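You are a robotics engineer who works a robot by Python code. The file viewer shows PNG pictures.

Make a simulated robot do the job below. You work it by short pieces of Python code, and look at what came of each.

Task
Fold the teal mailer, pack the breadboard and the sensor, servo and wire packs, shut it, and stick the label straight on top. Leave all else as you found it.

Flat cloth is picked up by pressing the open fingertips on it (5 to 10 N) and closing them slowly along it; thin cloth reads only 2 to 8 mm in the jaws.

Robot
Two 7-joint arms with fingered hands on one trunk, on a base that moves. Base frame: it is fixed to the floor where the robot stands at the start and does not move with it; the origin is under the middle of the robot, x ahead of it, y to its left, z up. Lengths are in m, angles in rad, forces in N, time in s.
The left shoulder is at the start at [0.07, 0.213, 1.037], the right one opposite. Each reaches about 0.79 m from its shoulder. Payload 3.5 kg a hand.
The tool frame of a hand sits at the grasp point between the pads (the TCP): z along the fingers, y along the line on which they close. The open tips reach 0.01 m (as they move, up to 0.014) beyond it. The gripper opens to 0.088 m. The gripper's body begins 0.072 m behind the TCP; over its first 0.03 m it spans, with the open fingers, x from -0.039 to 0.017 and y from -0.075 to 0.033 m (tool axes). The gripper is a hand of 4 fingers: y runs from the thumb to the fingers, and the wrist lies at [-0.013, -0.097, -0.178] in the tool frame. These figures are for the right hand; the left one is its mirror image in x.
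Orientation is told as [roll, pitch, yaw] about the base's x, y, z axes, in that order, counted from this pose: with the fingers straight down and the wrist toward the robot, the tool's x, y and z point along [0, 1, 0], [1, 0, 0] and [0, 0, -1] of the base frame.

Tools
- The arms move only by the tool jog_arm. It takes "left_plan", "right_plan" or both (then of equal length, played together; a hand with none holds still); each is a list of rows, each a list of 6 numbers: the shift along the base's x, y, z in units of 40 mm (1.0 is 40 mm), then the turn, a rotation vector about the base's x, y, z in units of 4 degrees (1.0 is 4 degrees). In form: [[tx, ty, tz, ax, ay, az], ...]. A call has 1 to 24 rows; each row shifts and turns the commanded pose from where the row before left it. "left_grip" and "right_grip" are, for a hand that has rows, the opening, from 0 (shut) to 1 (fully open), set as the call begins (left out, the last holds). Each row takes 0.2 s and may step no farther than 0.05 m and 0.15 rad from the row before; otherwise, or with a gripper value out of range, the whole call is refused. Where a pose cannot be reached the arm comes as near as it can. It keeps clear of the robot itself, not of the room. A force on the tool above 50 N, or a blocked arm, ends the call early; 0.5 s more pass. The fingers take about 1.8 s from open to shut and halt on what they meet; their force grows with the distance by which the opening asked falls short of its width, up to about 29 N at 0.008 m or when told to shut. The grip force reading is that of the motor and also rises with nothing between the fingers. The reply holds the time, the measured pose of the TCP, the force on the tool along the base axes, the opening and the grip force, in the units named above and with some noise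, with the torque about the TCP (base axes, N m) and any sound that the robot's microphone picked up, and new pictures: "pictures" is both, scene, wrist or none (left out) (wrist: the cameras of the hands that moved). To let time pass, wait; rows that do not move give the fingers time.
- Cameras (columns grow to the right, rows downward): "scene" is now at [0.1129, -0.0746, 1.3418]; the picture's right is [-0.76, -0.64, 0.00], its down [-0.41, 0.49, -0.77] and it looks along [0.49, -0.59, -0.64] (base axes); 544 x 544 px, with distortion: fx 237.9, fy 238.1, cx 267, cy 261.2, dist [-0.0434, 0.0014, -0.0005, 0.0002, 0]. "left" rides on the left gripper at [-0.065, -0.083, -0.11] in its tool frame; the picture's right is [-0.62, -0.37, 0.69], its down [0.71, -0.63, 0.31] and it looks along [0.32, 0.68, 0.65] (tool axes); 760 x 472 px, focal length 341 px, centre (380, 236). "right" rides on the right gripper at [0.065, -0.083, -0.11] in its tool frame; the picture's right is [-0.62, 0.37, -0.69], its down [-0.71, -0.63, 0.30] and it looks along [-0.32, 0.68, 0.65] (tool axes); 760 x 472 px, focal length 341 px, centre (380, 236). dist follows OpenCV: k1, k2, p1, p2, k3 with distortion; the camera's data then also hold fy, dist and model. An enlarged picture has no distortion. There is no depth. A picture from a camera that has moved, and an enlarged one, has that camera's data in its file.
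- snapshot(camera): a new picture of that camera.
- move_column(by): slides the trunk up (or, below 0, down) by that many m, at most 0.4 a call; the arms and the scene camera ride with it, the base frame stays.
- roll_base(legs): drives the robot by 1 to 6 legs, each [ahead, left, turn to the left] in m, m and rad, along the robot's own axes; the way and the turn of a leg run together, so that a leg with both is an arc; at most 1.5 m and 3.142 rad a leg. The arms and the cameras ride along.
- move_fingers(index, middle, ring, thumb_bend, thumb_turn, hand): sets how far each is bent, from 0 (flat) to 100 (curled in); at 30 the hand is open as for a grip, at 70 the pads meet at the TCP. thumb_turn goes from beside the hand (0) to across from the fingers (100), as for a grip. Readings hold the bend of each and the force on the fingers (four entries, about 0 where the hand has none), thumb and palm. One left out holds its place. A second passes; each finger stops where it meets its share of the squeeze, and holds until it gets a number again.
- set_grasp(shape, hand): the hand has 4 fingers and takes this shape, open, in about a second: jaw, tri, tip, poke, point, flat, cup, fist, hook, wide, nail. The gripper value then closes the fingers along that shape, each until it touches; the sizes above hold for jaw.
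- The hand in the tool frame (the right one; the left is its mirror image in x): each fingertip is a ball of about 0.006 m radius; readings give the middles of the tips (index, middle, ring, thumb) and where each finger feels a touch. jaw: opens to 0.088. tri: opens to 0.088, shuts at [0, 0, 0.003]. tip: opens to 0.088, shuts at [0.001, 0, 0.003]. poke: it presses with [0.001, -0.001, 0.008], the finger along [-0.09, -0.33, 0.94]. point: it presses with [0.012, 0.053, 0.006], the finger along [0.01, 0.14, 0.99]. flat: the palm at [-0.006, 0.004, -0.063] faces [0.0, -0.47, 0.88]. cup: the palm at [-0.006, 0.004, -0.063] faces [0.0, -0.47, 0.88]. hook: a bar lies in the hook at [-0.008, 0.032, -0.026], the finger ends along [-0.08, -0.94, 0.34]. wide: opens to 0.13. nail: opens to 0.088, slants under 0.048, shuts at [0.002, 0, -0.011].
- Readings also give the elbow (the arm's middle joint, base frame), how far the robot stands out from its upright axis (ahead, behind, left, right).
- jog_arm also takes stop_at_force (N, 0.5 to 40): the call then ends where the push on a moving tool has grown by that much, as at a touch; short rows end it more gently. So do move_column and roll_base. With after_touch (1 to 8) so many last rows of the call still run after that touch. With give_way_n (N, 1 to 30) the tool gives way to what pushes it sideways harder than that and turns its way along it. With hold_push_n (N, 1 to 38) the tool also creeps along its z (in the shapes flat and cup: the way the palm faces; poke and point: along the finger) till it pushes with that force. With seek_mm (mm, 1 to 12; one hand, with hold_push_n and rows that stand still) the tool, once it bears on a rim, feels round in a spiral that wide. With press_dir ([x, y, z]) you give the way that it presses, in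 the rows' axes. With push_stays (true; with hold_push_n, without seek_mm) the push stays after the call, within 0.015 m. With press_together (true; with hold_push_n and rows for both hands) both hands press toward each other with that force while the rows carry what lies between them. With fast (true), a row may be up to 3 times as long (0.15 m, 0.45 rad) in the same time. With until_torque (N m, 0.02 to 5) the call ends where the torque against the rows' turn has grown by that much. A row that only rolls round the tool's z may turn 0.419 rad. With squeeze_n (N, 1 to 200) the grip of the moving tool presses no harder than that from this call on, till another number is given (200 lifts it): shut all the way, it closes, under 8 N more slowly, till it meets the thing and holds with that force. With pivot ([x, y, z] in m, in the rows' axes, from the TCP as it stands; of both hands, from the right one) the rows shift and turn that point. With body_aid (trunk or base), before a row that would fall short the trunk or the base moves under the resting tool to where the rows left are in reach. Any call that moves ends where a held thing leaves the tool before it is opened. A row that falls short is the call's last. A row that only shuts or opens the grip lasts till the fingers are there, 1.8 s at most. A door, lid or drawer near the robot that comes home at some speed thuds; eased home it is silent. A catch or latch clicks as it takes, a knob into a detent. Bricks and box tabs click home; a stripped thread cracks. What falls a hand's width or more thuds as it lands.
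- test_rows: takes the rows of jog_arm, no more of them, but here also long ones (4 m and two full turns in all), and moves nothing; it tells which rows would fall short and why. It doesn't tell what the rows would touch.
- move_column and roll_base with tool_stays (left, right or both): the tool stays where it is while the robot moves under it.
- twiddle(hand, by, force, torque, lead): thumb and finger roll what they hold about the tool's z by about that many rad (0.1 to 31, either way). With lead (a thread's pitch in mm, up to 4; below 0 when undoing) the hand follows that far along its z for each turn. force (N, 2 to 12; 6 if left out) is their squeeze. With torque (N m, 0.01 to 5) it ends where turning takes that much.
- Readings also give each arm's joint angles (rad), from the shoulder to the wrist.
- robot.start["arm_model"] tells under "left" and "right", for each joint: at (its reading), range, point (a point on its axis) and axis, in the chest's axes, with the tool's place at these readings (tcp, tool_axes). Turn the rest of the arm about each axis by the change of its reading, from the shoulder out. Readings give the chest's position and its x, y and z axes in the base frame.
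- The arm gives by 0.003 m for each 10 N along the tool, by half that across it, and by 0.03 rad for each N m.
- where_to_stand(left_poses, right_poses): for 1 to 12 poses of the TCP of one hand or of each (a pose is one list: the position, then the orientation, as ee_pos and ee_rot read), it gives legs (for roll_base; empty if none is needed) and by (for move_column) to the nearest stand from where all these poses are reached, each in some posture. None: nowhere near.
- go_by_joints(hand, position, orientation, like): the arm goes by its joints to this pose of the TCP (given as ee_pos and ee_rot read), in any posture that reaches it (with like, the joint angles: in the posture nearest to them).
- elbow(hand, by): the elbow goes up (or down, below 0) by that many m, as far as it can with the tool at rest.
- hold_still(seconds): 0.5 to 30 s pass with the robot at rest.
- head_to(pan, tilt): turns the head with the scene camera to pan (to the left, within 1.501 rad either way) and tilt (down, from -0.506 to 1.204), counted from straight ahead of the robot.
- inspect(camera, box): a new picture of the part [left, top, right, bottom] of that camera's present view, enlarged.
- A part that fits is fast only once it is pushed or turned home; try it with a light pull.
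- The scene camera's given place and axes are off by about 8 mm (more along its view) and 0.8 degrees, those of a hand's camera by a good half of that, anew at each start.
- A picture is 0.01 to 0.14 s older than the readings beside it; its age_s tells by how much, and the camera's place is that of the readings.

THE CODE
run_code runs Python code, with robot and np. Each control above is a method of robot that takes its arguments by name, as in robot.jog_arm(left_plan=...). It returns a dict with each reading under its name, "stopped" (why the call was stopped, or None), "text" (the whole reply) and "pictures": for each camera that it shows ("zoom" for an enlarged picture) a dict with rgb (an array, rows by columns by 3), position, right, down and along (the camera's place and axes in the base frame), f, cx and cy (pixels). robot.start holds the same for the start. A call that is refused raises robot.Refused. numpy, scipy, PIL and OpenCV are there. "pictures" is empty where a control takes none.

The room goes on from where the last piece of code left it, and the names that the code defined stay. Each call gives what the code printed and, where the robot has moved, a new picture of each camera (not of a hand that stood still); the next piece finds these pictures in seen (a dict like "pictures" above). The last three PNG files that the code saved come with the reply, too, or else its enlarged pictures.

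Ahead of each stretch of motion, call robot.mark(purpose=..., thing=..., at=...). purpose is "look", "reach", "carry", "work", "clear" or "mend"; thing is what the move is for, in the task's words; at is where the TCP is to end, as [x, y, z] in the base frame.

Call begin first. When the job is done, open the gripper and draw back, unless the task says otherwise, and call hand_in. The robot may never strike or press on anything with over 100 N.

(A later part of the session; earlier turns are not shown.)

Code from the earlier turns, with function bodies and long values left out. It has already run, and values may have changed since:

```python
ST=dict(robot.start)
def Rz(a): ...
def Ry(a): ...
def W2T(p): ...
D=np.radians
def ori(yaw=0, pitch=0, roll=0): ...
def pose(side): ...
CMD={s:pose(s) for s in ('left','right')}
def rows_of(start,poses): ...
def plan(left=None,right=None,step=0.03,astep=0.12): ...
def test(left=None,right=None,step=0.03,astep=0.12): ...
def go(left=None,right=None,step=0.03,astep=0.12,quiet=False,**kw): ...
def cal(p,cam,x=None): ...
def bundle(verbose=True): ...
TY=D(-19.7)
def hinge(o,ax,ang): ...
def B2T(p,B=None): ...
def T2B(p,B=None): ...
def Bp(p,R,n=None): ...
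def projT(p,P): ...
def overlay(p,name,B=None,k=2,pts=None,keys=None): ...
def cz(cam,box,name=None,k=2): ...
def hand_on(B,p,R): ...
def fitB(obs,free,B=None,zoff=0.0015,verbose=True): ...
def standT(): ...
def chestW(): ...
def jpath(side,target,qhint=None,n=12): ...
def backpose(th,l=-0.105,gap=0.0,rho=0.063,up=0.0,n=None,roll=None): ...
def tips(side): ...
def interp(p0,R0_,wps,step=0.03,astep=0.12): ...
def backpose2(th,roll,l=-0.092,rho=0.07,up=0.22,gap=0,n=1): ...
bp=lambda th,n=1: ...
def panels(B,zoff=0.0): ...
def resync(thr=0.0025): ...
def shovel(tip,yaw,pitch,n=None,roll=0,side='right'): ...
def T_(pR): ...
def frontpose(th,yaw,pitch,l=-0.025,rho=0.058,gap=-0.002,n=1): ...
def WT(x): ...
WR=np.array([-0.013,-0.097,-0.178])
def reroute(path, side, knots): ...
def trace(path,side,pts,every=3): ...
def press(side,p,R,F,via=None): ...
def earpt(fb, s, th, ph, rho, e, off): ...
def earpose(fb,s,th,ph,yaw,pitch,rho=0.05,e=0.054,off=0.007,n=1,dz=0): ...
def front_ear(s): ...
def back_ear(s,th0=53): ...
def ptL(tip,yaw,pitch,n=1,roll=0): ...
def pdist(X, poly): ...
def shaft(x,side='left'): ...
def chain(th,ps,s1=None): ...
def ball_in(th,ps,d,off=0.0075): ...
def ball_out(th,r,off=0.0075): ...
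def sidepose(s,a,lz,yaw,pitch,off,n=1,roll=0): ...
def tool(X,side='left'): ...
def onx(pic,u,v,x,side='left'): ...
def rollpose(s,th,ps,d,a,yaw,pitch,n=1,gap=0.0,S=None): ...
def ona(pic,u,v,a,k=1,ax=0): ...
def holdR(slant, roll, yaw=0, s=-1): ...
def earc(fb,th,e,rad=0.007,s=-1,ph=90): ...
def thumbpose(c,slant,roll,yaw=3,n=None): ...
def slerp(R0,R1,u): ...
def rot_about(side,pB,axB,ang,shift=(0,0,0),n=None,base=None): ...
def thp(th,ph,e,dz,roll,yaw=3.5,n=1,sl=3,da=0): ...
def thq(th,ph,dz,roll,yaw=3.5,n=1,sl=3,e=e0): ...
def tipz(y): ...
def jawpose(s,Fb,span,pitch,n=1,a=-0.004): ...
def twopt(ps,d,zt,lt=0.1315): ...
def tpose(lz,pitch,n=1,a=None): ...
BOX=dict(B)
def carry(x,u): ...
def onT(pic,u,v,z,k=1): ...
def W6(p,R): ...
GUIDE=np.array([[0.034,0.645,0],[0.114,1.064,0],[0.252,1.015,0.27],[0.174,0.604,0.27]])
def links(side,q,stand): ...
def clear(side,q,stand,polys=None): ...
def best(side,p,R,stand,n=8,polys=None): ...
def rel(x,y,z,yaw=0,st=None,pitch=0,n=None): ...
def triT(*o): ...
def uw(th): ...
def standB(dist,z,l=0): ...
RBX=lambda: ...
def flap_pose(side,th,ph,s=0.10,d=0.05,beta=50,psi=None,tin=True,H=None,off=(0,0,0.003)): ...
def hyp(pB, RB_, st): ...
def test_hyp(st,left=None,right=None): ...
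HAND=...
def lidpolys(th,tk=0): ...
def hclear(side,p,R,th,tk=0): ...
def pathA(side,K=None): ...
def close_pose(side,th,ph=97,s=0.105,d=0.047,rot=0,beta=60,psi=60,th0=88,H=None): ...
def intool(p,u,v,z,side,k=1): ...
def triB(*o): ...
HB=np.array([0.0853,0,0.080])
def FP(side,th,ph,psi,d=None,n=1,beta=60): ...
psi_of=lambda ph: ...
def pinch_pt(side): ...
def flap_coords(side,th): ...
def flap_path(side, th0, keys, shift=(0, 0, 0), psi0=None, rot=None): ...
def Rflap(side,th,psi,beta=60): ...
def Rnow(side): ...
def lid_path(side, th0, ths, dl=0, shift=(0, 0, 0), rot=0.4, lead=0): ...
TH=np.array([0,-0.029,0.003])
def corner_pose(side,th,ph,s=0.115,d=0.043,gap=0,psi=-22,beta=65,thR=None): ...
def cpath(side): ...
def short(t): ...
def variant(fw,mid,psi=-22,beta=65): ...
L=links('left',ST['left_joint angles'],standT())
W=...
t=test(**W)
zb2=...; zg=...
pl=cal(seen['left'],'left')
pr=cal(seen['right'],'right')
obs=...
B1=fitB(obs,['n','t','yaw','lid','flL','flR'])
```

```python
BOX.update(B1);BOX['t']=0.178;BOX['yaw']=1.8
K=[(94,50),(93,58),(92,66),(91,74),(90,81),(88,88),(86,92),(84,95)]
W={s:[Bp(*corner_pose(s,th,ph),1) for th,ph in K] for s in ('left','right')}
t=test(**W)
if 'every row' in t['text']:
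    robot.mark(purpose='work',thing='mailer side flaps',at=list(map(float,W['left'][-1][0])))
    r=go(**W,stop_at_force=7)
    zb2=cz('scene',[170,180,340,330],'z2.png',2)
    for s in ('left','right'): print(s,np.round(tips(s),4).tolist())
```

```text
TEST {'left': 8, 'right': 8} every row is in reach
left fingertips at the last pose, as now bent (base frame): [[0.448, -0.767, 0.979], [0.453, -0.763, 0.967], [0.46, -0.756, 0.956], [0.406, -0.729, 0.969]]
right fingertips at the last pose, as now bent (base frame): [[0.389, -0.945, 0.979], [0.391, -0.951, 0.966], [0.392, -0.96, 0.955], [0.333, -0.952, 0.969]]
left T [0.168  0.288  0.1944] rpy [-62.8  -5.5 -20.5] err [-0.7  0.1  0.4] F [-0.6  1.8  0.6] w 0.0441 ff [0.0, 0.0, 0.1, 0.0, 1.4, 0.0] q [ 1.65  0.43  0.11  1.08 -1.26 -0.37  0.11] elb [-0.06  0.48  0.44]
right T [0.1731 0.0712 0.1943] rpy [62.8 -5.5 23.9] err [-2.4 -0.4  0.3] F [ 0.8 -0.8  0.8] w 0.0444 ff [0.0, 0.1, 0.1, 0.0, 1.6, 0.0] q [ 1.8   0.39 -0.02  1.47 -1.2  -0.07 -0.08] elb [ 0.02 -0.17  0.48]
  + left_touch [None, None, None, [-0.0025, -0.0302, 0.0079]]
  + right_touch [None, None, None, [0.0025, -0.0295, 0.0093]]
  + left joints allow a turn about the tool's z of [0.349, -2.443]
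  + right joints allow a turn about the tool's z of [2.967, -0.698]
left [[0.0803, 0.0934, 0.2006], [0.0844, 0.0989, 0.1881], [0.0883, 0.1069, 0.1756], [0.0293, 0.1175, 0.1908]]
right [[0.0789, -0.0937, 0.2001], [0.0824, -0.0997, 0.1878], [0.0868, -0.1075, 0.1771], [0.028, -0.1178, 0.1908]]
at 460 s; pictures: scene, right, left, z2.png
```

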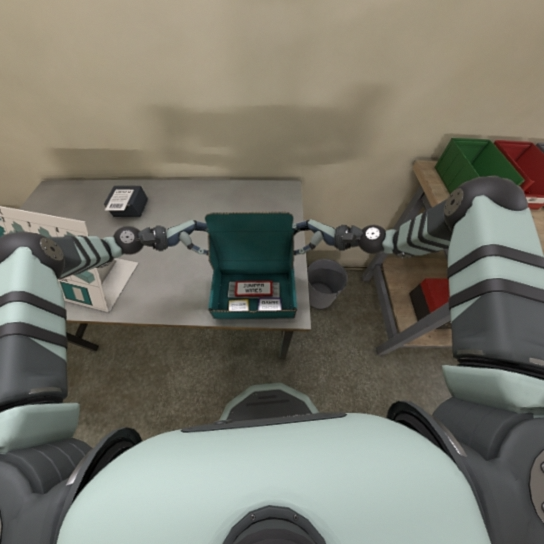

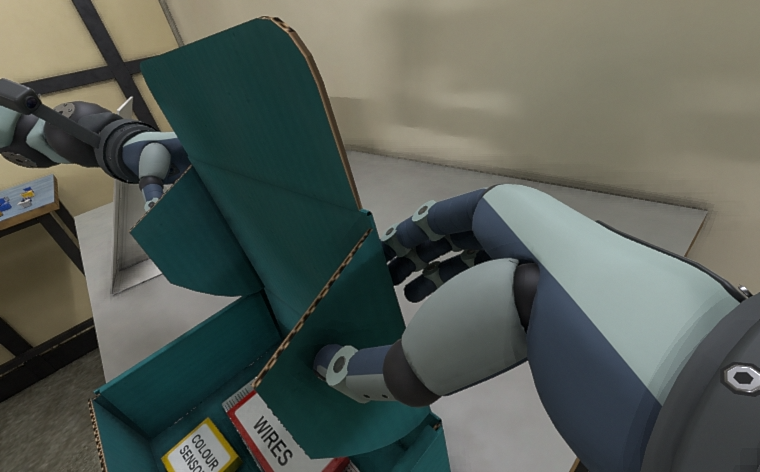

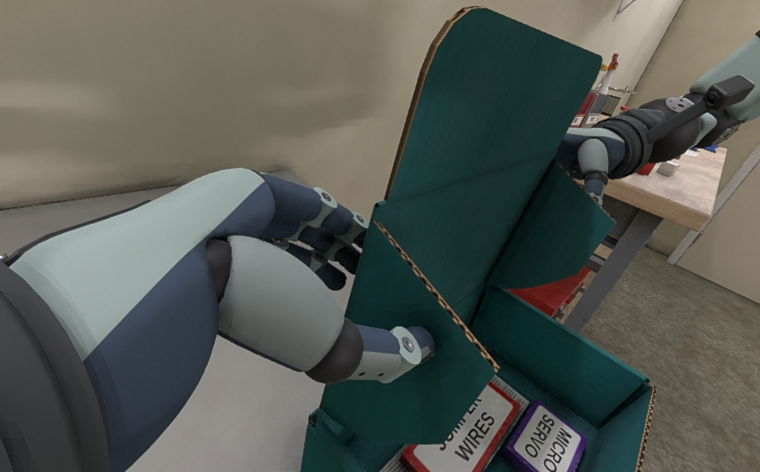

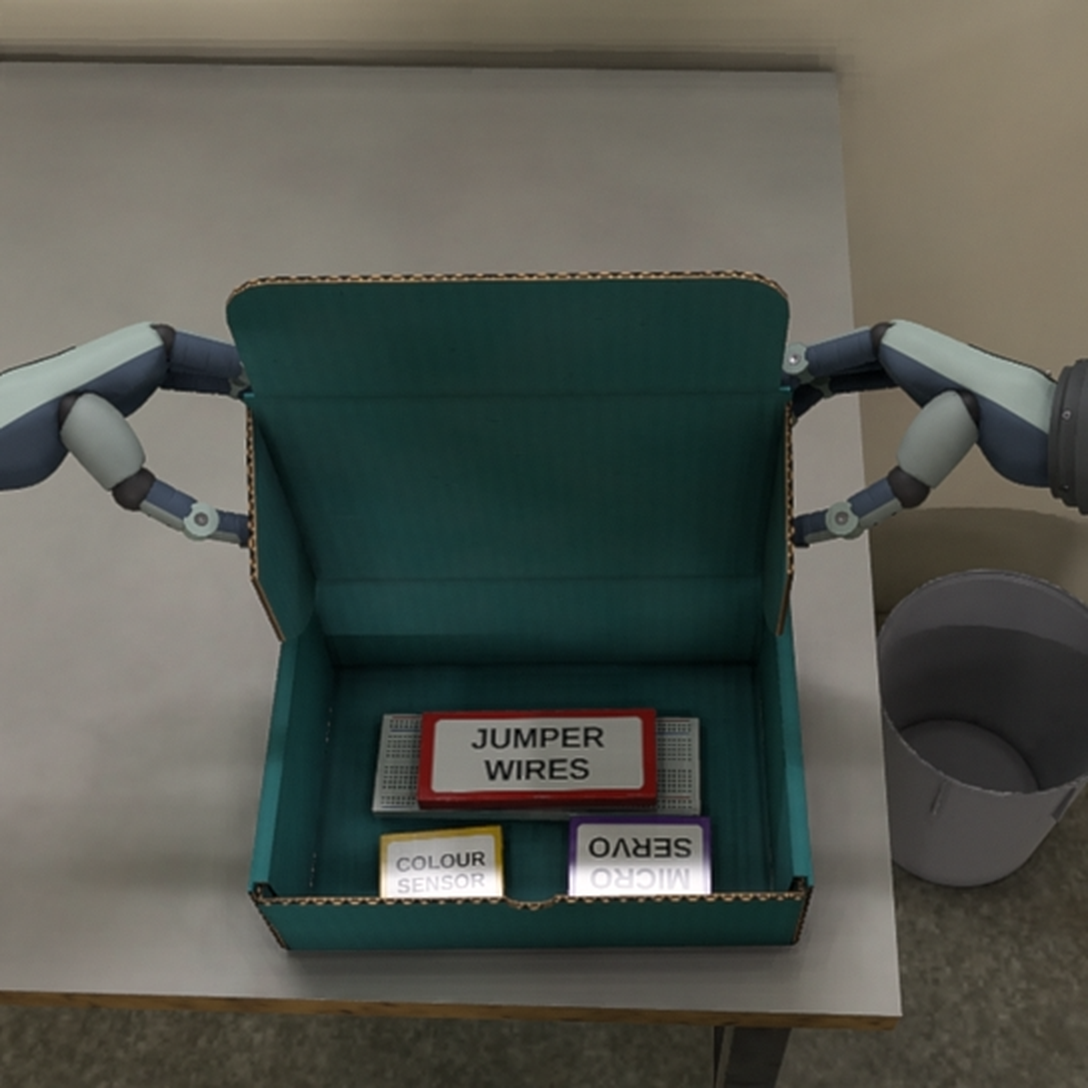

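```python
pl=cal(seen['left'],'left');pr=cal(seen['right'],'right')
obs=[(zb2,2,'base',1,(289,950)),(zb2,2,'base',0,(795,942)),(zb2,2,'f',2,(256,902)),(zb2,2,'f',3,(807,896)),(zb2,2,'lid',2,(245,393)),(zb2,2,'lid',3,(792,389)),(zb2,2,'flL',5,(254,579)),(zb2,2,'flR',5,(791,574)),(zb2,2,'flL',4,(283,640)),(zb2,2,'flR',4,(780,634)),
     (pl,1,'flL',5,(497,370)),(pl,1,'flL',6,(376,220)),(pl,1,'flR',5,(613,223)),(pr,1,'flR',5,(254,389)),(pr,1,'flR',6,(371,228)),(pr,1,'flL',5,(130,230))]
B0=dict(BOX);B0.update(flL=93,flR=93,lid=8)
B1=fitB(obs,['n','t','yaw','lid','flL','flR'],B0)
B2=fitB(obs,['n','t','yaw','lid','flL','flR','b'],B0)
BOX.update(B1);th_now=180-(BOX['b']+BOX['lid']);print(th_now)
print(triB((pl,1,497,370),(zb2,2,254,579),(pr,1,130,230)),triB((pr,1,254,389),(zb2,2,791,574),(pl,1,613,223)))
for s in ('left','right'): print(s,[np.round([(x-HB)@v for v in (*uw(th_now),[0,1,0])],4).tolist() for x in tips(s)])
```

```text
fit {'n': 0.1057, 't': 0.1762, 'yaw': 1.9979, 'lid': 8.1465, 'flL': 92.7999, 'flR': 89.3586} res [-1.2  0.2 -0.   2.6  1.5 -1.7 -1.7 -0.5  0.5  3.4  0.9  3.1  1.3 -0.4  1.8  0.2  0.7 -0.3  1.5  1.1 -1.   0.9  1.8 -0.8  2.4  2.1  1.  -3.1 -0.8 -4.   0.4
 -0.4]
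fit {'n': 0.1056, 't': 0.1762, 'yaw': 1.9979, 'lid': 8.2653, 'flL': 92.811, 'flR': 89.3755, 'b': 85.5994} res [-1.2  0.2 -0.   2.7  1.5 -1.7 -1.7 -0.4  0.5  3.4  0.9  3.1  1.3 -0.4  1.8  0.2  0.7 -0.3  1.5  1.1 -1.   0.9  1.8 -0.8  2.3  2.1  1.  -3.1 -0.8 -4.   0.4
 -0.4]
86.15959016289071
(array([0.009 , 0.1084, 0.1982]), array([0.0006, 0.0006, 0.0005])) (array([ 0.0098, -0.1115,  0.1979]), array([0.0017, 0.0009, 0.0018]))
left [[0.12, -0.0122, 0.0946], [0.1073, -0.0155, 0.1001], [0.0946, -0.0185, 0.1081], [0.1137, 0.0392, 0.1189]]
right [[0.1197, -0.0101, -0.0925], [0.1072, -0.0128, -0.0985], [0.0963, -0.0164, -0.1063], [0.1138, 0.0413, -0.1164]]
at 460 s; pictures: none, as the robot has not moved
```

```python
def lid_path2(side,th0,ths,dl,ds,dw,rot=1.0):
    sg=1 if side=='left' else -1;Rb=Rz(TY+D(BOX['yaw']));off=np.array([0,0,0.003]);x=T2B(W2T(pose(side)[0]+pose(side)[1]@off))-HB
    c0=CMD[side][0]+CMD[side][1]@off;out=[]
    for i,th in enumerate(ths):
        f=(i+1)/len(ths);g=min(1,(i+1)/2);u,w=uw(th);Rw=Rb@Ry(-D(rot*(th0-th)))@Rb.T@CMD[side][1]
        out.append((c0+Rb@(Ry(-D(th0-th))@x-x+ds*f*u+dw*g*w+np.array([0,-sg*dl*g,0]))-Rw@off,Rw,1))
    return out
ths=[th_now-0.5,th_now-2]+list(np.linspace(th_now-2,60,8)[1:])
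W=dict(left=lid_path2('left',th_now,ths,0.002,-0.010,0.003),right=lid_path2('right',th_now,ths,0.0035,-0.010,0.002))
t=test(**W)
if 'every row' in t['text']:
    robot.mark(purpose='work',thing='mailer lid',at=list(map(float,W['left'][-1][0])))
    r=go(**W,stop_at_force=7)
    zb2=cz('scene',[170,180,340,330],'z2.png',2)
```

```text
TEST {'left': 9, 'right': 9} every row is in reach
left fingertips at the last pose, as now bent (base frame): [[0.399, -0.753, 0.959], [0.409, -0.751, 0.949], [0.42, -0.746, 0.941], [0.367, -0.717, 0.928]]
right fingertips at the last pose, as now bent (base frame): [[0.342, -0.927, 0.958], [0.349, -0.935, 0.948], [0.355, -0.945, 0.94], [0.295, -0.937, 0.927]]
left T [0.1206 0.2845 0.165 ] rpy [-51.7 -29.5 -23.8] err [-2.1  0.2  1.3] F [-0.4  1.7  2.1] w 0.0441 ff [0.8, 0.1, 0.1, 0.0, 1.8, 0.0] q [ 1.58  0.59  0.24  1.38 -1.24 -0.3  -0.65] elb [-0.08  0.52  0.42]
right T [0.129  0.0731 0.1636] rpy [ 51.9 -29.5  27.2] err [-1.5 -0.5  0.5] F [-0.  -1.2  1.7] w 0.0444 ff [1.4, 0.0, 0.0, 0.1, 1.4, 0.0] q [ 1.64  0.55  0.15  1.66 -1.26 -0.01 -0.84] elb [ 0.01 -0.21  0.43]
  + left_touch [[-0.0058, 0.023, 0.0041], None, None, [-0.0031, -0.0283, 0.0083]]
  + right_touch [[0.0062, 0.0238, 0.0042], None, None, [0.0019, -0.0281, 0.0082]]
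  + left joints allow a turn about the tool's z of [0.524, -4.538]
  + right joints allow a turn about the tool's z of [5.236, -1.222]
at 463 s; pictures: scene, right, left, z2.png
```

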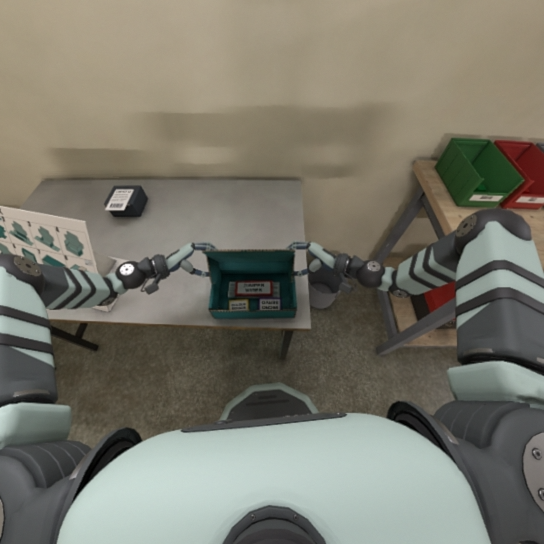

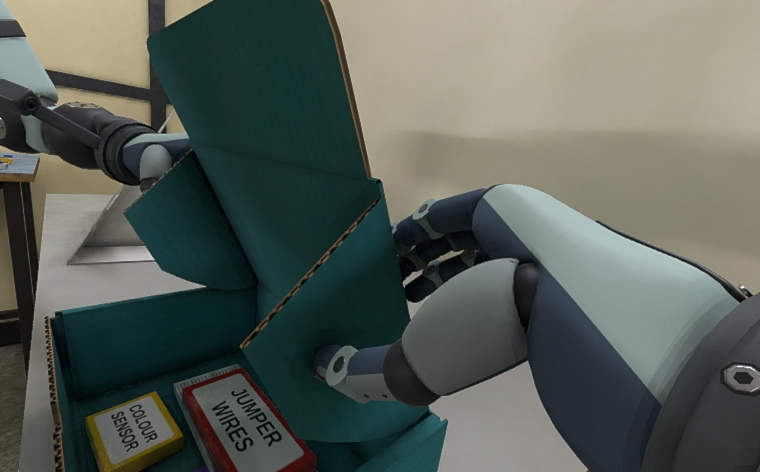

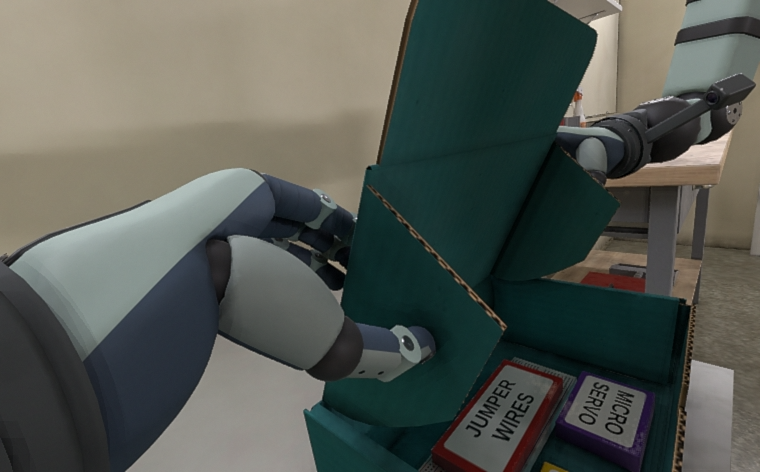

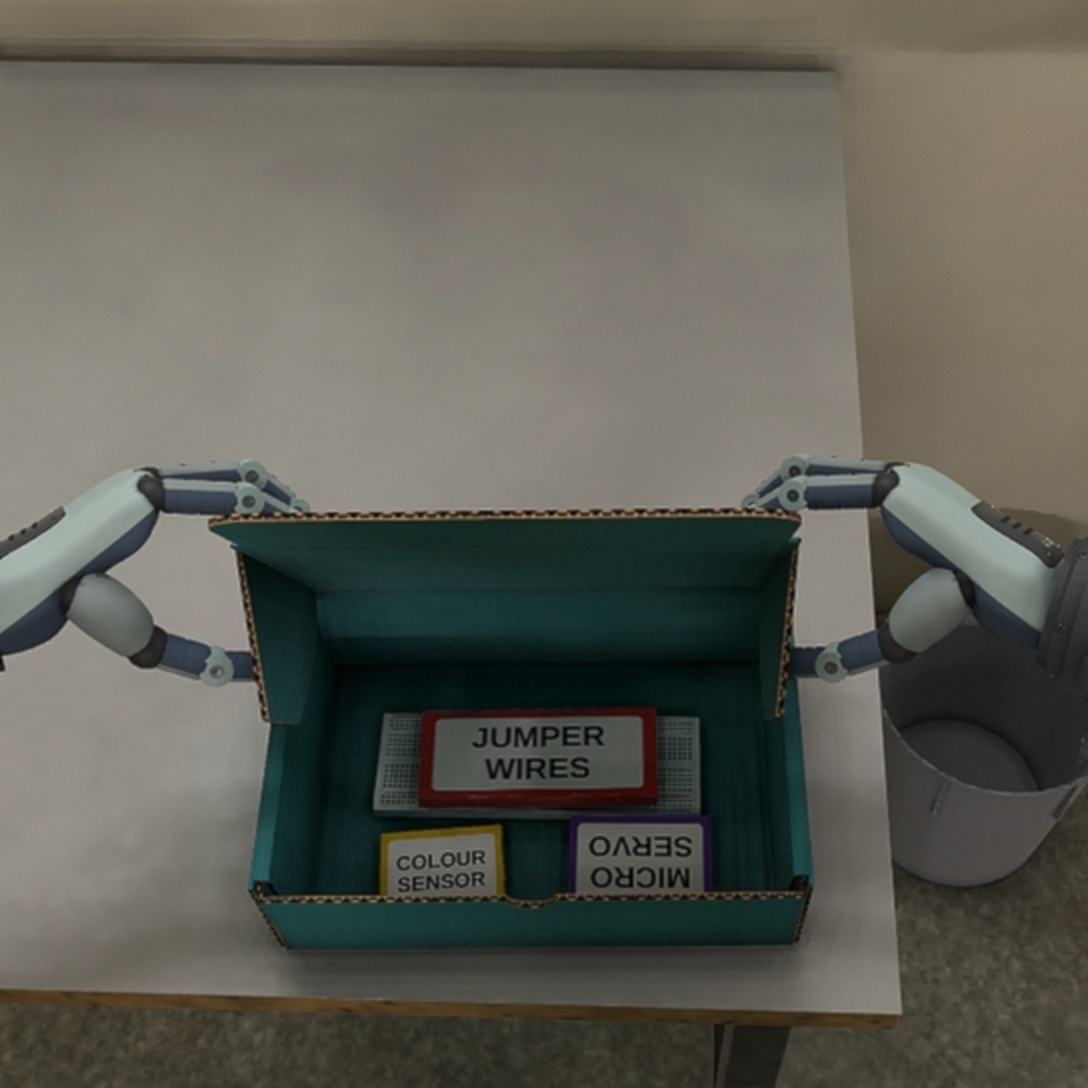

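```python
ths=list(np.linspace(60,30,8)[1:])
W=dict(left=lid_path2('left',60,ths,0.0,-0.002,0.0,rot=0.85),right=lid_path2('right',60,ths,0.0,-0.002,0.0,rot=0.85))
for s in W:
    x=W[s][-1];print(s,[np.round(T2B(W2T(x[0]+x[1]@np.array(tp))),4).tolist() for tp in ST[s+'_fingertips']])
wp=W2T(W['left'][-1][0]+W['left'][-1][1]@(WR*[-1,1,1]));print(wp,pdist(wp,GUIDE))
t=test(**W)
if 'every row' in t['text']:
    robot.mark(purpose='work',thing='mailer lid',at=list(map(float,W['left'][-1][0])))
    for s in W: W[s].append(W[s][-1][:2]+(3,))
    r=go(**W,stop_at_force=7)
    zb2=cz('scene',[170,200,340,350],'z2.png',2)
```

```text
left [[0.0002, 0.0931, 0.1404], [0.011, 0.0981, 0.1357], [0.0232, 0.1061, 0.131], [-0.0253, 0.1167, 0.0941]]
right [[0.0002, -0.0886, 0.1403], [0.012, -0.0947, 0.1355], [0.023, -0.1025, 0.1323], [-0.0241, -0.1125, 0.0946]]
[0.0165 0.4719 0.1293] [0.1723]
TEST {'left': 7, 'right': 7} every row is in reach
left fingertips at the last pose, as now bent (base frame): [[0.361, -0.741, 0.919], [0.373, -0.739, 0.914], [0.387, -0.735, 0.911], [0.345, -0.71, 0.873]]
right fingertips at the last pose, as now bent (base frame): [[0.304, -0.914, 0.919], [0.314, -0.923, 0.914], [0.322, -0.934, 0.911], [0.274, -0.93, 0.873]]
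left T [0.0901 0.2836 0.1181] rpy [-33.9 -51.3 -35.5] err [-0.8  0.4  0. ] F [-1.2  2.4  0. ] w 0.0435 ff [0.4, 0.0, 0.1, 0.0, 1.8, 0.1] q [ 1.21  0.66  0.53  1.24 -1.36 -0.42 -1.15] elb [-0.12  0.52  0.34]
right T [0.0945 0.0716 0.1179] rpy [ 34.5 -51.8  39. ] err [-4.8 -1.  -0.3] F [ 1.1 -1.8  2. ] w 0.0441 ff [2.0, 0.1, 0.0, 0.0, 1.8, 0.0] q [ 1.24  0.65  0.44  1.51 -1.37 -0.16 -1.41] elb [-0.02 -0.23  0.34]
  + left_mean force [-0.18, 1.76, 0.33]
  + left_touch [[-0.0059, 0.0228, 0.0046], None, None, [-0.0027, -0.0282, 0.0074]]
  + right_mean force [0.63, -1.85, 2.34]
  + right_touch [[0.0051, 0.0239, 0.0049], None, None, [0.002, -0.0273, 0.0085]]
  + left joints allow a turn about the tool's z of [1.92, -5.585]
  + right joints allow a turn about the tool's z of [5.411, -2.443]
at 466 s; pictures: scene, right, left, z2.png
```

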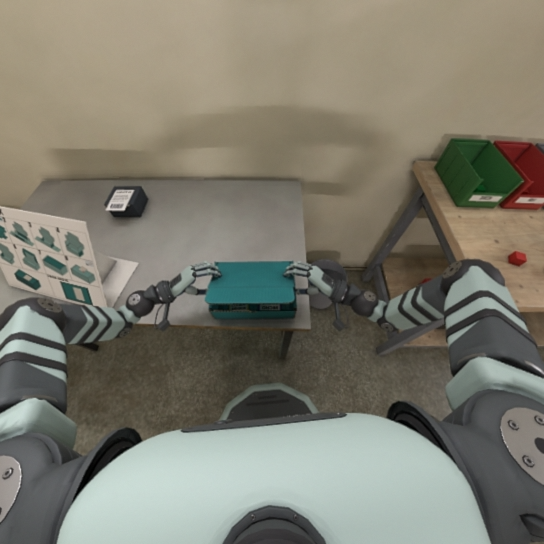

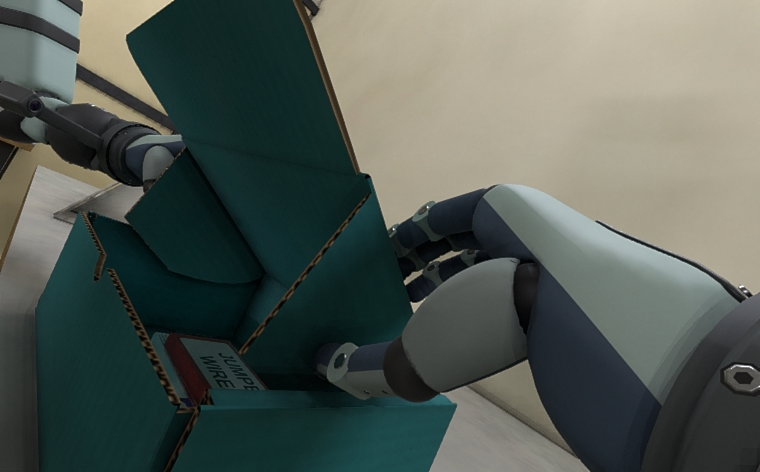

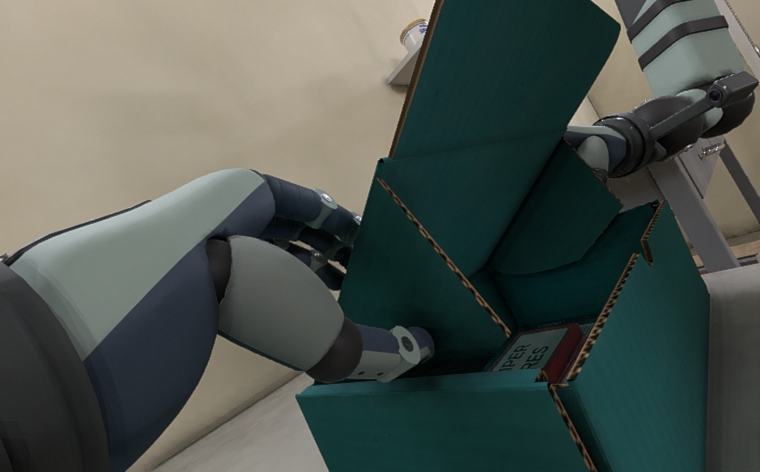

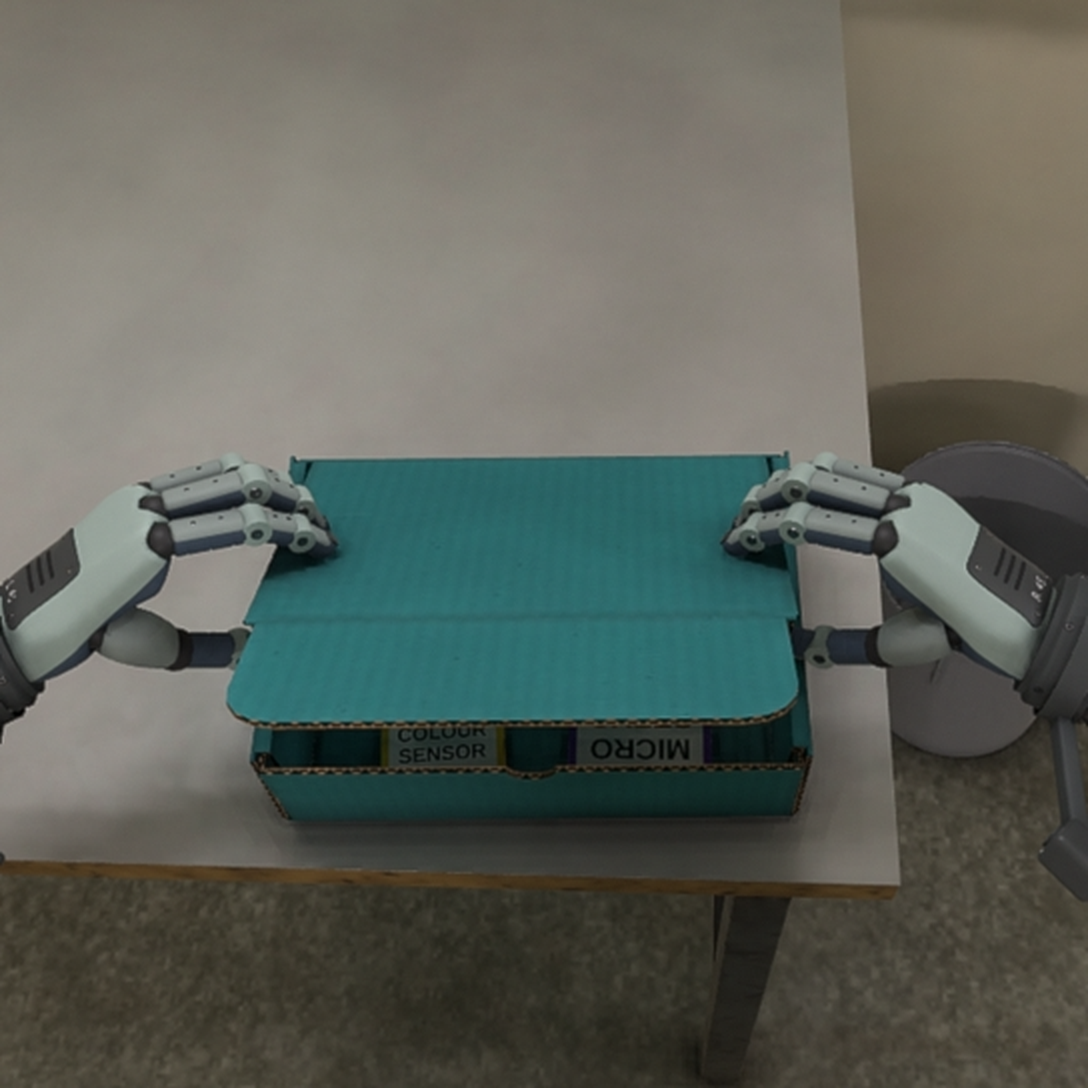

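```python
LT=0.0715;LL=0.1555
def tuck_pt(th,ph,r,gap=0.0):
    u,w=uw(th);e=np.cos(D(ph))*u+np.sin(D(ph))*w;n=np.sin(D(ph))*u-np.cos(D(ph))*w
    return HB+LL*u+r*e+(0.0075+gap)*n
def tuck_pose(th,ph,r,pitch,yaw=15,gap=0,l=0.0):
    R=ori(yaw,pitch);return tuck_pt(th,ph,r,gap)+[0,l,0]-R@TH,R
for yaw in (0,15,30):
    p,R=tuck_pose(24,104,0.045,39,yaw);print(yaw,[np.round([(p+R@np.array(t)-HB)@v for v in (*uw(24),[0,1,0])],4).tolist() for t in ST['right_fingertips']])
Rstop=Ry(D(8))@ori(-90)
def rel_path(side,end):
    sg=1 if side=='left' else -1;p=T2B(W2T(CMD[side][0]));R=Rnow(side)
    return [Bp(p+[0,sg*0.008,0],R,2),Bp(p+[0.006,sg*0.012,0.012],R,2),Bp(p+[0.01,sg*0.035,0.04],R)]+end
wl=rel_path('left',[Bp([0.05,0.11,0.21],slerp(Rnow('left'),Rstop,0.6)),Bp([0.11,0.02,0.17],Rstop),Bp([0.11,0,0.11],Rstop)])
print(short(test(left=wl+[Bp([0.1,0,0.062],Rstop)])['text'])[:0])
for yaw in (10,25):
    e=tuck_pose(38,0,0.055,5,yaw,gap=0.03)
    wr=rel_path('right',[Bp([-0.02,-0.13,0.235],slerp(Rnow('right'),e[1],0.6)),Bp(*e)])
    test(right=wr+[Bp(*tuck_pose(*k,yaw)) for k in ((38,0,0.055,5),(38,35,0.052,15),(36,70,0.049,25),(34,104,0.045,30),(20,104,0.045,42))])
```

```text
0 [[0.1261, -0.0053, 0.005], [0.1267, -0.0053, -0.0091], [0.1293, -0.0068, -0.0227], [0.1518, 0.044, -0.0001]]
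15 [[0.1287, -0.0041, 0.0163], [0.1259, -0.0057, 0.0025], [0.1252, -0.0086, -0.0111], [0.1518, 0.044, 0.0001]]
30 [[0.1338, -0.0018, 0.0264], [0.1279, -0.0048, 0.014], [0.1241, -0.0091, 0.0013], [0.1519, 0.0441, 0.0002]]
TEST {'left': 21} every row is in reach
left fingertips at the last pose, as now bent (base frame): [[0.414, -0.885, 0.839], [0.427, -0.889, 0.837], [0.441, -0.893, 0.838], [0.436, -0.832, 0.839]]

TEST {'right': 26} right hand would fall short: row 20, 21, 22, 23, 24 (row 20: the arm would meet the robot's body; short by 0.015 m and 0.087 rad; another posture of the arm reaches the last pose; with body_aid the robot looks for a place from which the rows are in reach)
right fingertips at the last pose, as now bent (base frame): [[0.304, -0.809, 0.906], [0.302, -0.823, 0.906], [0.298, -0.836, 0.909], [0.262, -0.808, 0.869]]
TEST {'right': 25} right hand would fall short: row 21, 22, 23, 24 (row 21: joint 2, 5 at its end (1 is at the shoulder); short by 0.008 m and 0.035 rad; another posture of the arm reaches the last pose; with body_aid the robot looks for a place from which the rows are in reach)
right fingertips at the last pose, as now bent (base frame): [[0.302, -0.798, 0.906], [0.304, -0.812, 0.906], [0.304, -0.826, 0.908], [0.262, -0.808, 0.868]]
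at 466 s; pictures: scene
```

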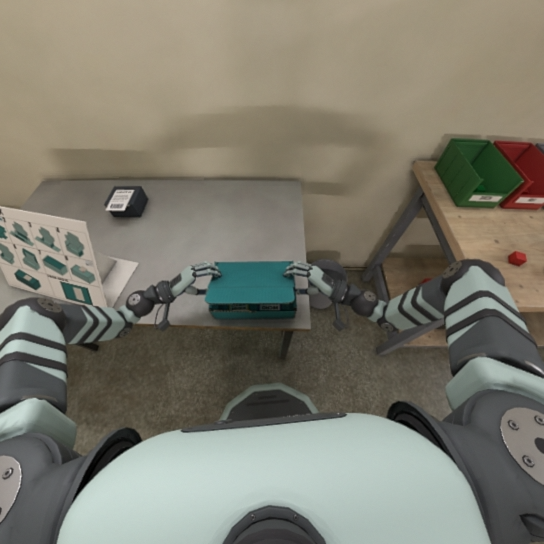

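```python
def tuck_pose(th,ph,r,pitch,yaw=10,gam=45,gap=0,l=0.0):
    R=ori(yaw,pitch)@Ry(D(gam));return tuck_pt(th,ph,r,gap)+[0,l,0]-R@TH,R
KT=((38,0,0.055,5),(38,35,0.052,15),(36,70,0.049,25),(34,104,0.045,30),(20,104,0.045,42))
for gam in (30,45,60):
  for yaw in (0,20):
    e=tuck_pose(38,0,0.055,5,yaw,gam,gap=0.03,l=-0.02)
    P=[tuck_pose(*k,yaw,gam,l=-0.02) for k in KT]
    wr=rel_path('right',[Bp([-0.03,-0.13,0.235],slerp(Rnow('right'),e[1],0.6)),Bp(*e)])
    print(gam,yaw,'wrist',np.round(P[-1][0]+P[-1][1]@WR,3),short(robot.test_rows(right_plan=rows_of(CMD['right'],[x[:2] for x in wr+[Bp(*x) for x in P]]))['text']))
```

```text
30 0 wrist [-0.224 -0.122  0.155] right hand would fall short: row 8, 9, 10 (row 8: the arm would meet the robot's body; short by 0.033 m and 0.192 rad; another posture of the arm reaches the last pose; w
30 20 wrist [-0.18  -0.167  0.155] every row is in reach
45 0 wrist [-0.203 -0.157  0.132] every row is in reach
45 20 wrist [-0.148 -0.193  0.132] every row is in reach
60 0 wrist [-0.177 -0.183  0.103] every row is in reach
60 20 wrist [-0.114 -0.209  0.103] every row is in reach
at 466 s; pictures: scene
```

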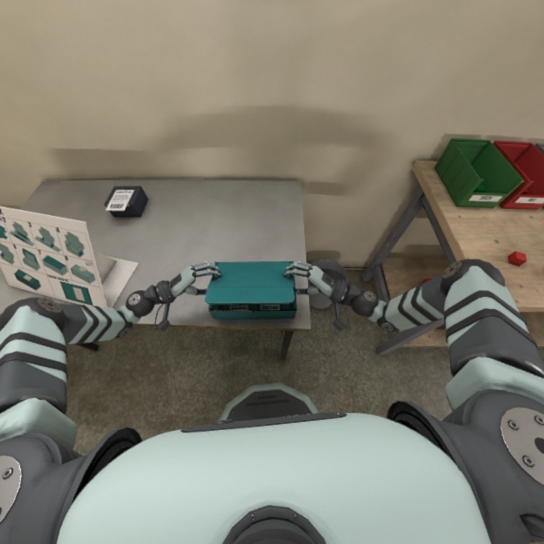

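```python
e=tuck_pose(44,0,0.055,5,8,43,gap=0.035,l=-0.015)
wr=rel_path('right',[Bp([-0.03,-0.15,0.23],slerp(Rnow('right'),e[1],0.6)),Bp(*e)])
wl=rel_path('left',[Bp([0.05,0.15,0.21],slerp(Rnow('left'),Rstop,0.55)),Bp([0.115,0.04,0.17],Rstop),Bp([0.115,0,0.12],Rstop)])
for x in plan(left=wl)['left'][::2]:
    wp=W2T(x[0]+x[1]@(WR*[-1,1,1]));print(np.round(wp,3),np.round(pdist(wp,GUIDE),3),hclear('left',T2B(W2T(x[0])),Rz(-TY-D(BOX['yaw']))@x[1],42)[0])
robot.mark(purpose='clear',thing='mailer lid',at=list(map(float,wr[2][0])))
r=go(left=wl[:3],right=wr[:3])
pl=cal(seen['left'],'left');zb2=cz('scene',[170,200,340,350],'z2.png',2)
```

```text
[0.016 0.476 0.129] [0.169] (np.float64(0.005), 0)
[0.019 0.482 0.135] [0.163] (np.float64(0.011), 0)
[0.024 0.496 0.155] [0.153] (np.float64(0.018), 2)
[0.045 0.511 0.196] [0.138] (np.float64(0.039), 2)
[0.084 0.512 0.248] [0.127] (np.float64(0.057), 2)
[0.123 0.503 0.299] [0.124] (np.float64(0.078), 2)
[0.166 0.464 0.33 ] [0.159] (np.float64(0.083), 4)
[0.211 0.394 0.34 ] [0.23] (np.float64(0.083), 4)
[0.253 0.318 0.344] [0.311] (np.float64(0.094), 2)
[0.254 0.292 0.311] [0.33] (np.float64(0.069), 2)
left T [0.0998 0.3185 0.1572] rpy [-34.  -51.3 -35.4] err [ 0.1 -0.  -0.9] F [-0.2  0.2  0.6] w 0.0438 ff [0.0, 0.0, 0.1, 0.1, 0.0, 0.0] q [ 1.29  0.81  0.64  1.32 -1.25 -0.56 -1.13] elb [-0.14  0.56  0.37]
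right T [0.1076 0.0352 0.1582] rpy [ 34.7 -51.7  38.8] err [-2.9 -2.7  0. ] F [-0.3  0.4  0.2] w 0.0441 ff [0.0, 0.0, 0.0, 0.0, 0.1, 0.0] q [ 1.33  0.87  0.57  1.65 -1.18 -0.33 -1.43] elb [-0.05 -0.29  0.37]
  + left joints allow a turn about the tool's z of [0.698, -5.411]
  + right joints allow a turn about the tool's z of [5.411, -2.269]
at 468 s; pictures: scene, right, left, z2.png
```

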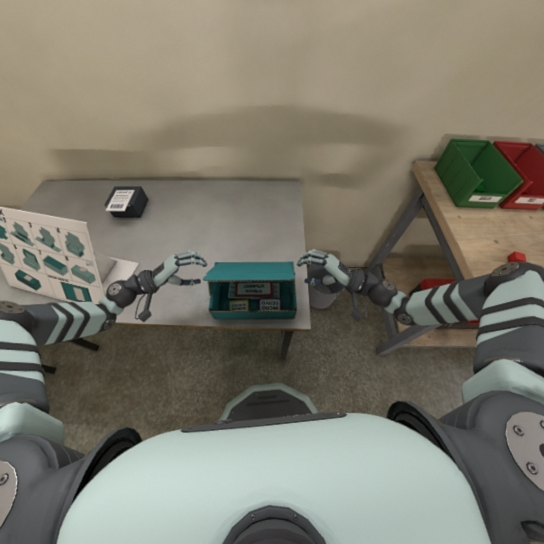

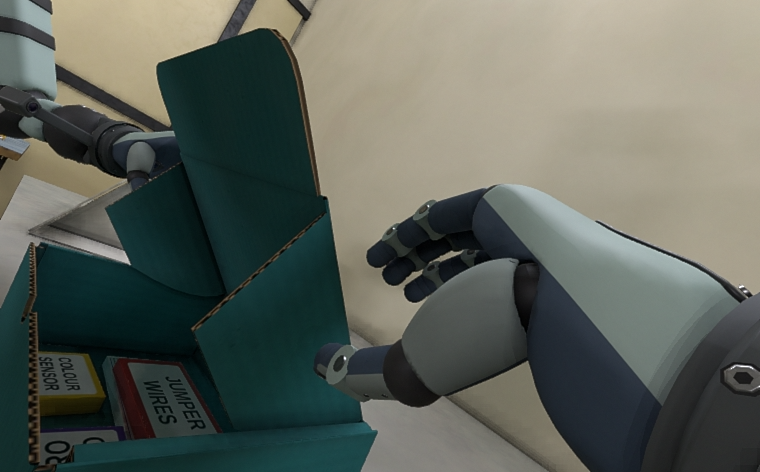

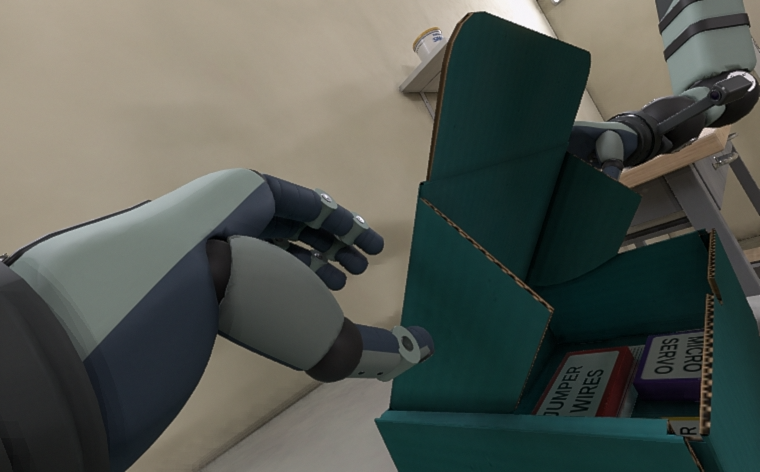

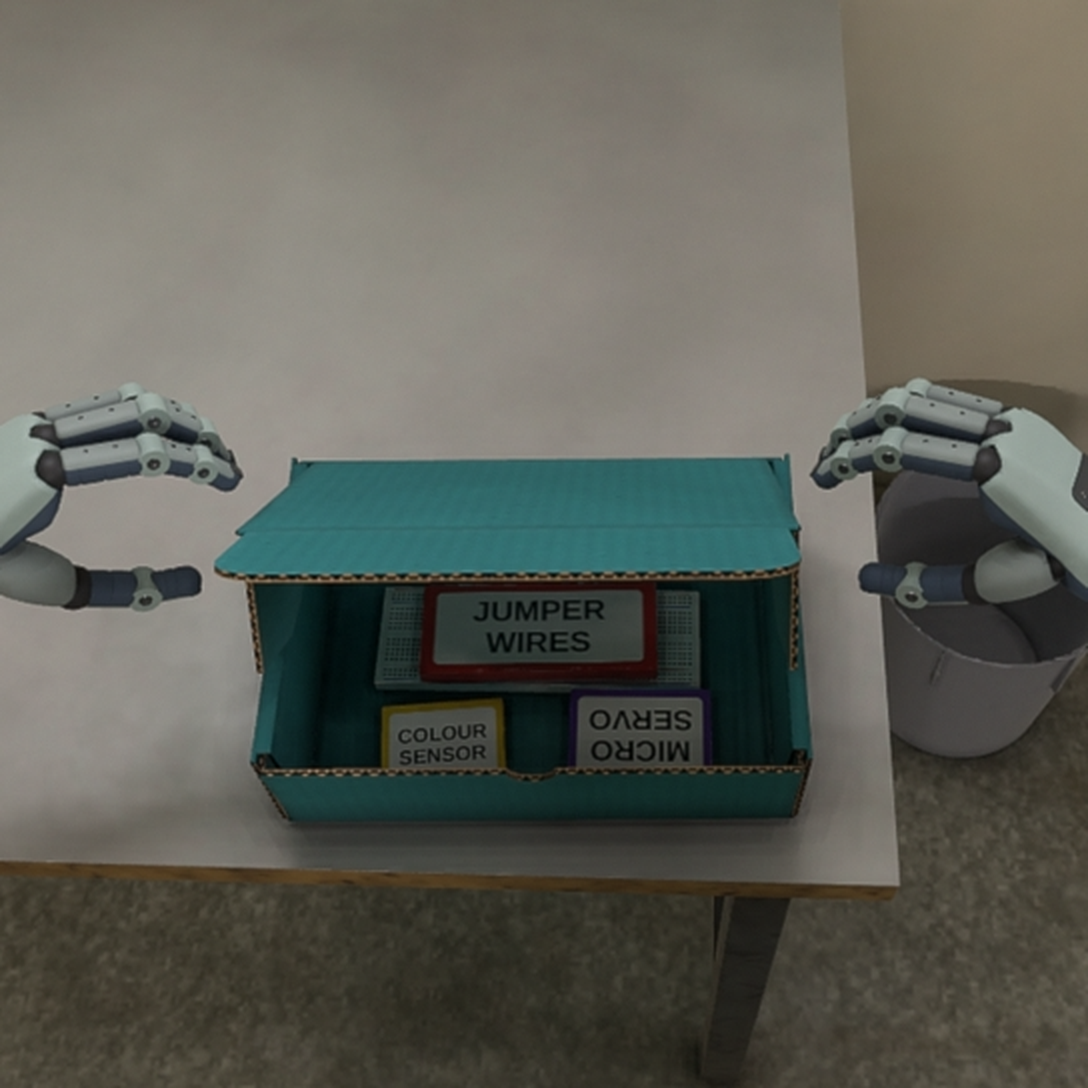

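```python
pl=cal(seen['left'],'left');pr=cal(seen['right'],'right')
obs=[(zb2,2,'base',1,(290,821)),(zb2,2,'base',0,(794,816)),(zb2,2,'f',2,(256,772)),(zb2,2,'f',3,(806,768)),(zb2,2,'lid',2,(236,531)),(zb2,2,'lid',3,(801,528)),(zb2,2,'flL',5,(260,673)),(zb2,2,'flR',5,(794,668)),
     (pl,1,'flL',5,(553,311)),(pl,1,'flL',6,(422,197)),(pl,1,'flR',5,(640,195)),(pr,1,'flR',5,(193,330)),(pr,1,'flR',6,(325,211)),(pr,1,'flL',5,(106,207))]
B0=dict(BOX);B0.update(flL=90,flR=90,lid=47)
B1=fitB(obs,['n','t','yaw','lid','flL','flR'],B0)
B2=fitB(obs,['n','t','yaw','lid','flL','flR','b','f'],B0)
BOX.update(B1);th_now=180-(BOX['b']+BOX['lid']);print(th_now)
print('lid corners',triB((pl,1,421,183),(zb2,2,236,531)),triB((pr,1,326,198),(zb2,2,801,528)),HB+LL*uw(th_now)[0])
print('tuck tip line',[np.round(projT(zb2,B2T(HB+(LL+LT)*uw(th_now)[0]+[0,l,0]))*2) for l in (0.08,0,-0.08)])
```

```text
fit {'n': 0.1013, 't': 0.1765, 'yaw': 1.9363, 'lid': 47.3913, 'flL': 87.9895, 'flR': 87.8812} res [-1.7  4.2 -0.2  5.4  1.5  3.3 -2.   3.8  1.1  1.4 -1.2  1.1  1.6 -3.  -1.7 -2.  -1.1  1.4  1.4  0.7  2.2  3.9  3.4 -0.5  0.8  0.4  1.5  1.7]
fit {'n': 0.1062, 't': 0.1767, 'yaw': 1.9246, 'lid': 42.7789, 'flL': 87.3164, 'flR': 87.0977, 'b': 90.1099, 'f': 85.5572} res [-1.1 -0.7 -0.6  0.6  2.  -0.1 -2.2  0.5  0.8  1.8 -1.1  1.6  0.4 -2.3 -0.5 -1.3 -0.3  0.1  2.  -1.   3.3  2.5  2.5 -1.5  0.2 -1.3  0.5  0.2]
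46.91477966921286
lid corners (array([-0.0213,  0.1136,  0.1938]), array([0.0006, 0.0006])) (array([-0.0217, -0.1137,  0.1932]), array([0.0001, 0.0001])) [-0.0209  0.      0.1936]
tuck tip line [array([[278., 574.]]), array([[503., 573.]]), array([[728., 572.]])]
at 468 s; pictures: none, as the robot has not moved
```

```python
BOX.update(B2);th_now=180-(BOX['b']+BOX['lid']);HB=np.array([0.0795,0,0.080]);print(th_now)
LT_=-0.015
Rstop=Ry(D(8))@ori(-87.5)
e=tuck_pose(th_now,0,0.057,5,8,43,gap=0.03,l=LT_)
wr=[Bp([-0.01,-0.165,0.23],slerp(Rnow('right'),e[1],0.5)),Bp(e[0]+[0,-0.08,0.005],slerp(Rnow('right'),e[1],0.9)),Bp(*e),Bp(*tuck_pose(th_now,0,0.057,5,8,43,gap=0.008,l=LT_),2)]
wl=[Bp([0.06,0.15,0.21],slerp(Rnow('left'),Rstop,0.55)),Bp([0.115,0.04,0.17],Rstop),Bp([0.108,-0.012,0.11],Rstop),Bp([0.104,-0.012,0.062],Rstop),Bp([0.0935,-0.012,0.062],Rstop,2)]
P=plan(wl,wr,0.035,0.13)
HOPEN=np.vstack([HAND,[[0,-0.029,0.003,0.0065],[0.005,0.029,0.003,0.006],[-0.023,0.029,0,0.006]]])
def hclear(side,p,R,th,tk=0,H=None):
    H=HOPEN if H is None else H;m=np.array([-1,1,1]) if side=='left' else 1;X=p+(H[:,:3]*m)@R.T
    a=np.min([pdist(X,g)-H[:,3] for g in lidpolys(th,tk)],0);return round(float(a.min()),3),int(a.argmin())
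for s in P: print(s,[hclear(s,T2B(W2T(x[0])),Rz(-TY-D(BOX['yaw']))@x[1],th_now) for x in P[s]])
t=test(wl,wr,0.035,0.13)
```

```text
47.11117245640935
left [(0.027, 11), (0.04, 11), (0.05, 10), (0.062, 10), (0.077, 10), (0.068, 10), (0.064, 10), (0.067, 10), (0.072, 10), (0.077, 11), (0.061, 11), (0.046, 11), (0.031, 11), (0.017, 11), (0.017, 4), (0.012, 4), (0.007, 4)]
right [(0.025, 11), (0.034, 11), (0.042, 10), (0.045, 10), (0.051, 10), (0.052, 10), (0.038, 10), (0.027, 10), (0.027, 10), (0.033, 10), (0.033, 10), (0.032, 10), (0.032, 10), (0.031, 10), (0.025, 10), (0.017, 10), (0.009, 10)]
TEST {'left': 17, 'right': 17} every row is in reach
left fingertips at the last pose, as now bent (base frame): [[0.406, -0.894, 0.838], [0.42, -0.898, 0.837], [0.434, -0.902, 0.838], [0.426, -0.842, 0.839]]
right fingertips at the last pose, as now bent (base frame): [[0.332, -0.834, 1.033], [0.331, -0.844, 1.024], [0.33, -0.857, 1.016], [0.277, -0.829, 1.026]]
at 468 s; pictures: scene
```

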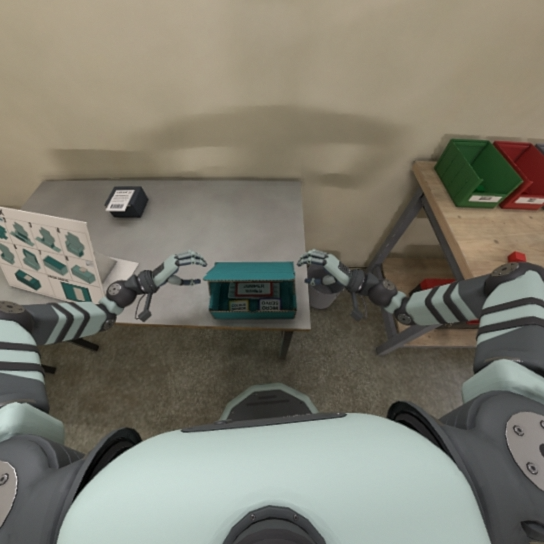

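```python
robot.mark(purpose='reach',thing='mailer tuck flap',at=list(map(float,wr[-1][0])))
r=go(wl,wr,0.035,0.13,left_grip=0.9)
for s in ('left','right'): print(s,np.round(tips(s),4).tolist())
print(clear('left',ST['left_joint angles'],standT()))
zb2=cz('scene',[170,200,340,350],'z2.png',2)
```

```text
left T [0.2004 0.1696 0.062 ] rpy [ -8.    0.4 -85.8] err [0.4 1.8 0. ] F [-0.1 -0.5  0.5] w 0.0801 ff [0.0, 0.0, 0.1, 0.0, 0.0, 0.1] q [ 1.45 -0.04  0.56  0.61 -0.13 -0.97 -1.45] elb [-0.02  0.34  0.38]
right T [0.0803 0.1634 0.2496] rpy [42.9 -5.2 10.1] err [-1.3  0.5 -1.4] F [-0.5 -0.7 -0.3] w 0.0441 ff [0.0, 0.1, 0.1, 0.0, 0.0, 0.0] q [ 2.15  0.51  0.6   2.32 -0.09  0.65 -0.17] elb [-0.01 -0.19  0.57]
  + left joints allow a turn about the tool's z of [0.0, -1.047]
  + right joints allow a turn about the tool's z of [3.84, -3.665]
left [[0.0907, -0.0566, 0.0594], [0.1043, -0.054, 0.057], [0.1178, -0.0547, 0.0587], [0.0924, 0.0347, 0.0609]]
right [[0.0002, -0.0029, 0.2534], [0.0024, -0.0134, 0.2442], [0.0048, -0.0252, 0.2371], [-0.0542, -0.0156, 0.246]]
0.2702198493971986
at 473 s; pictures: scene, right, left, z2.png
```

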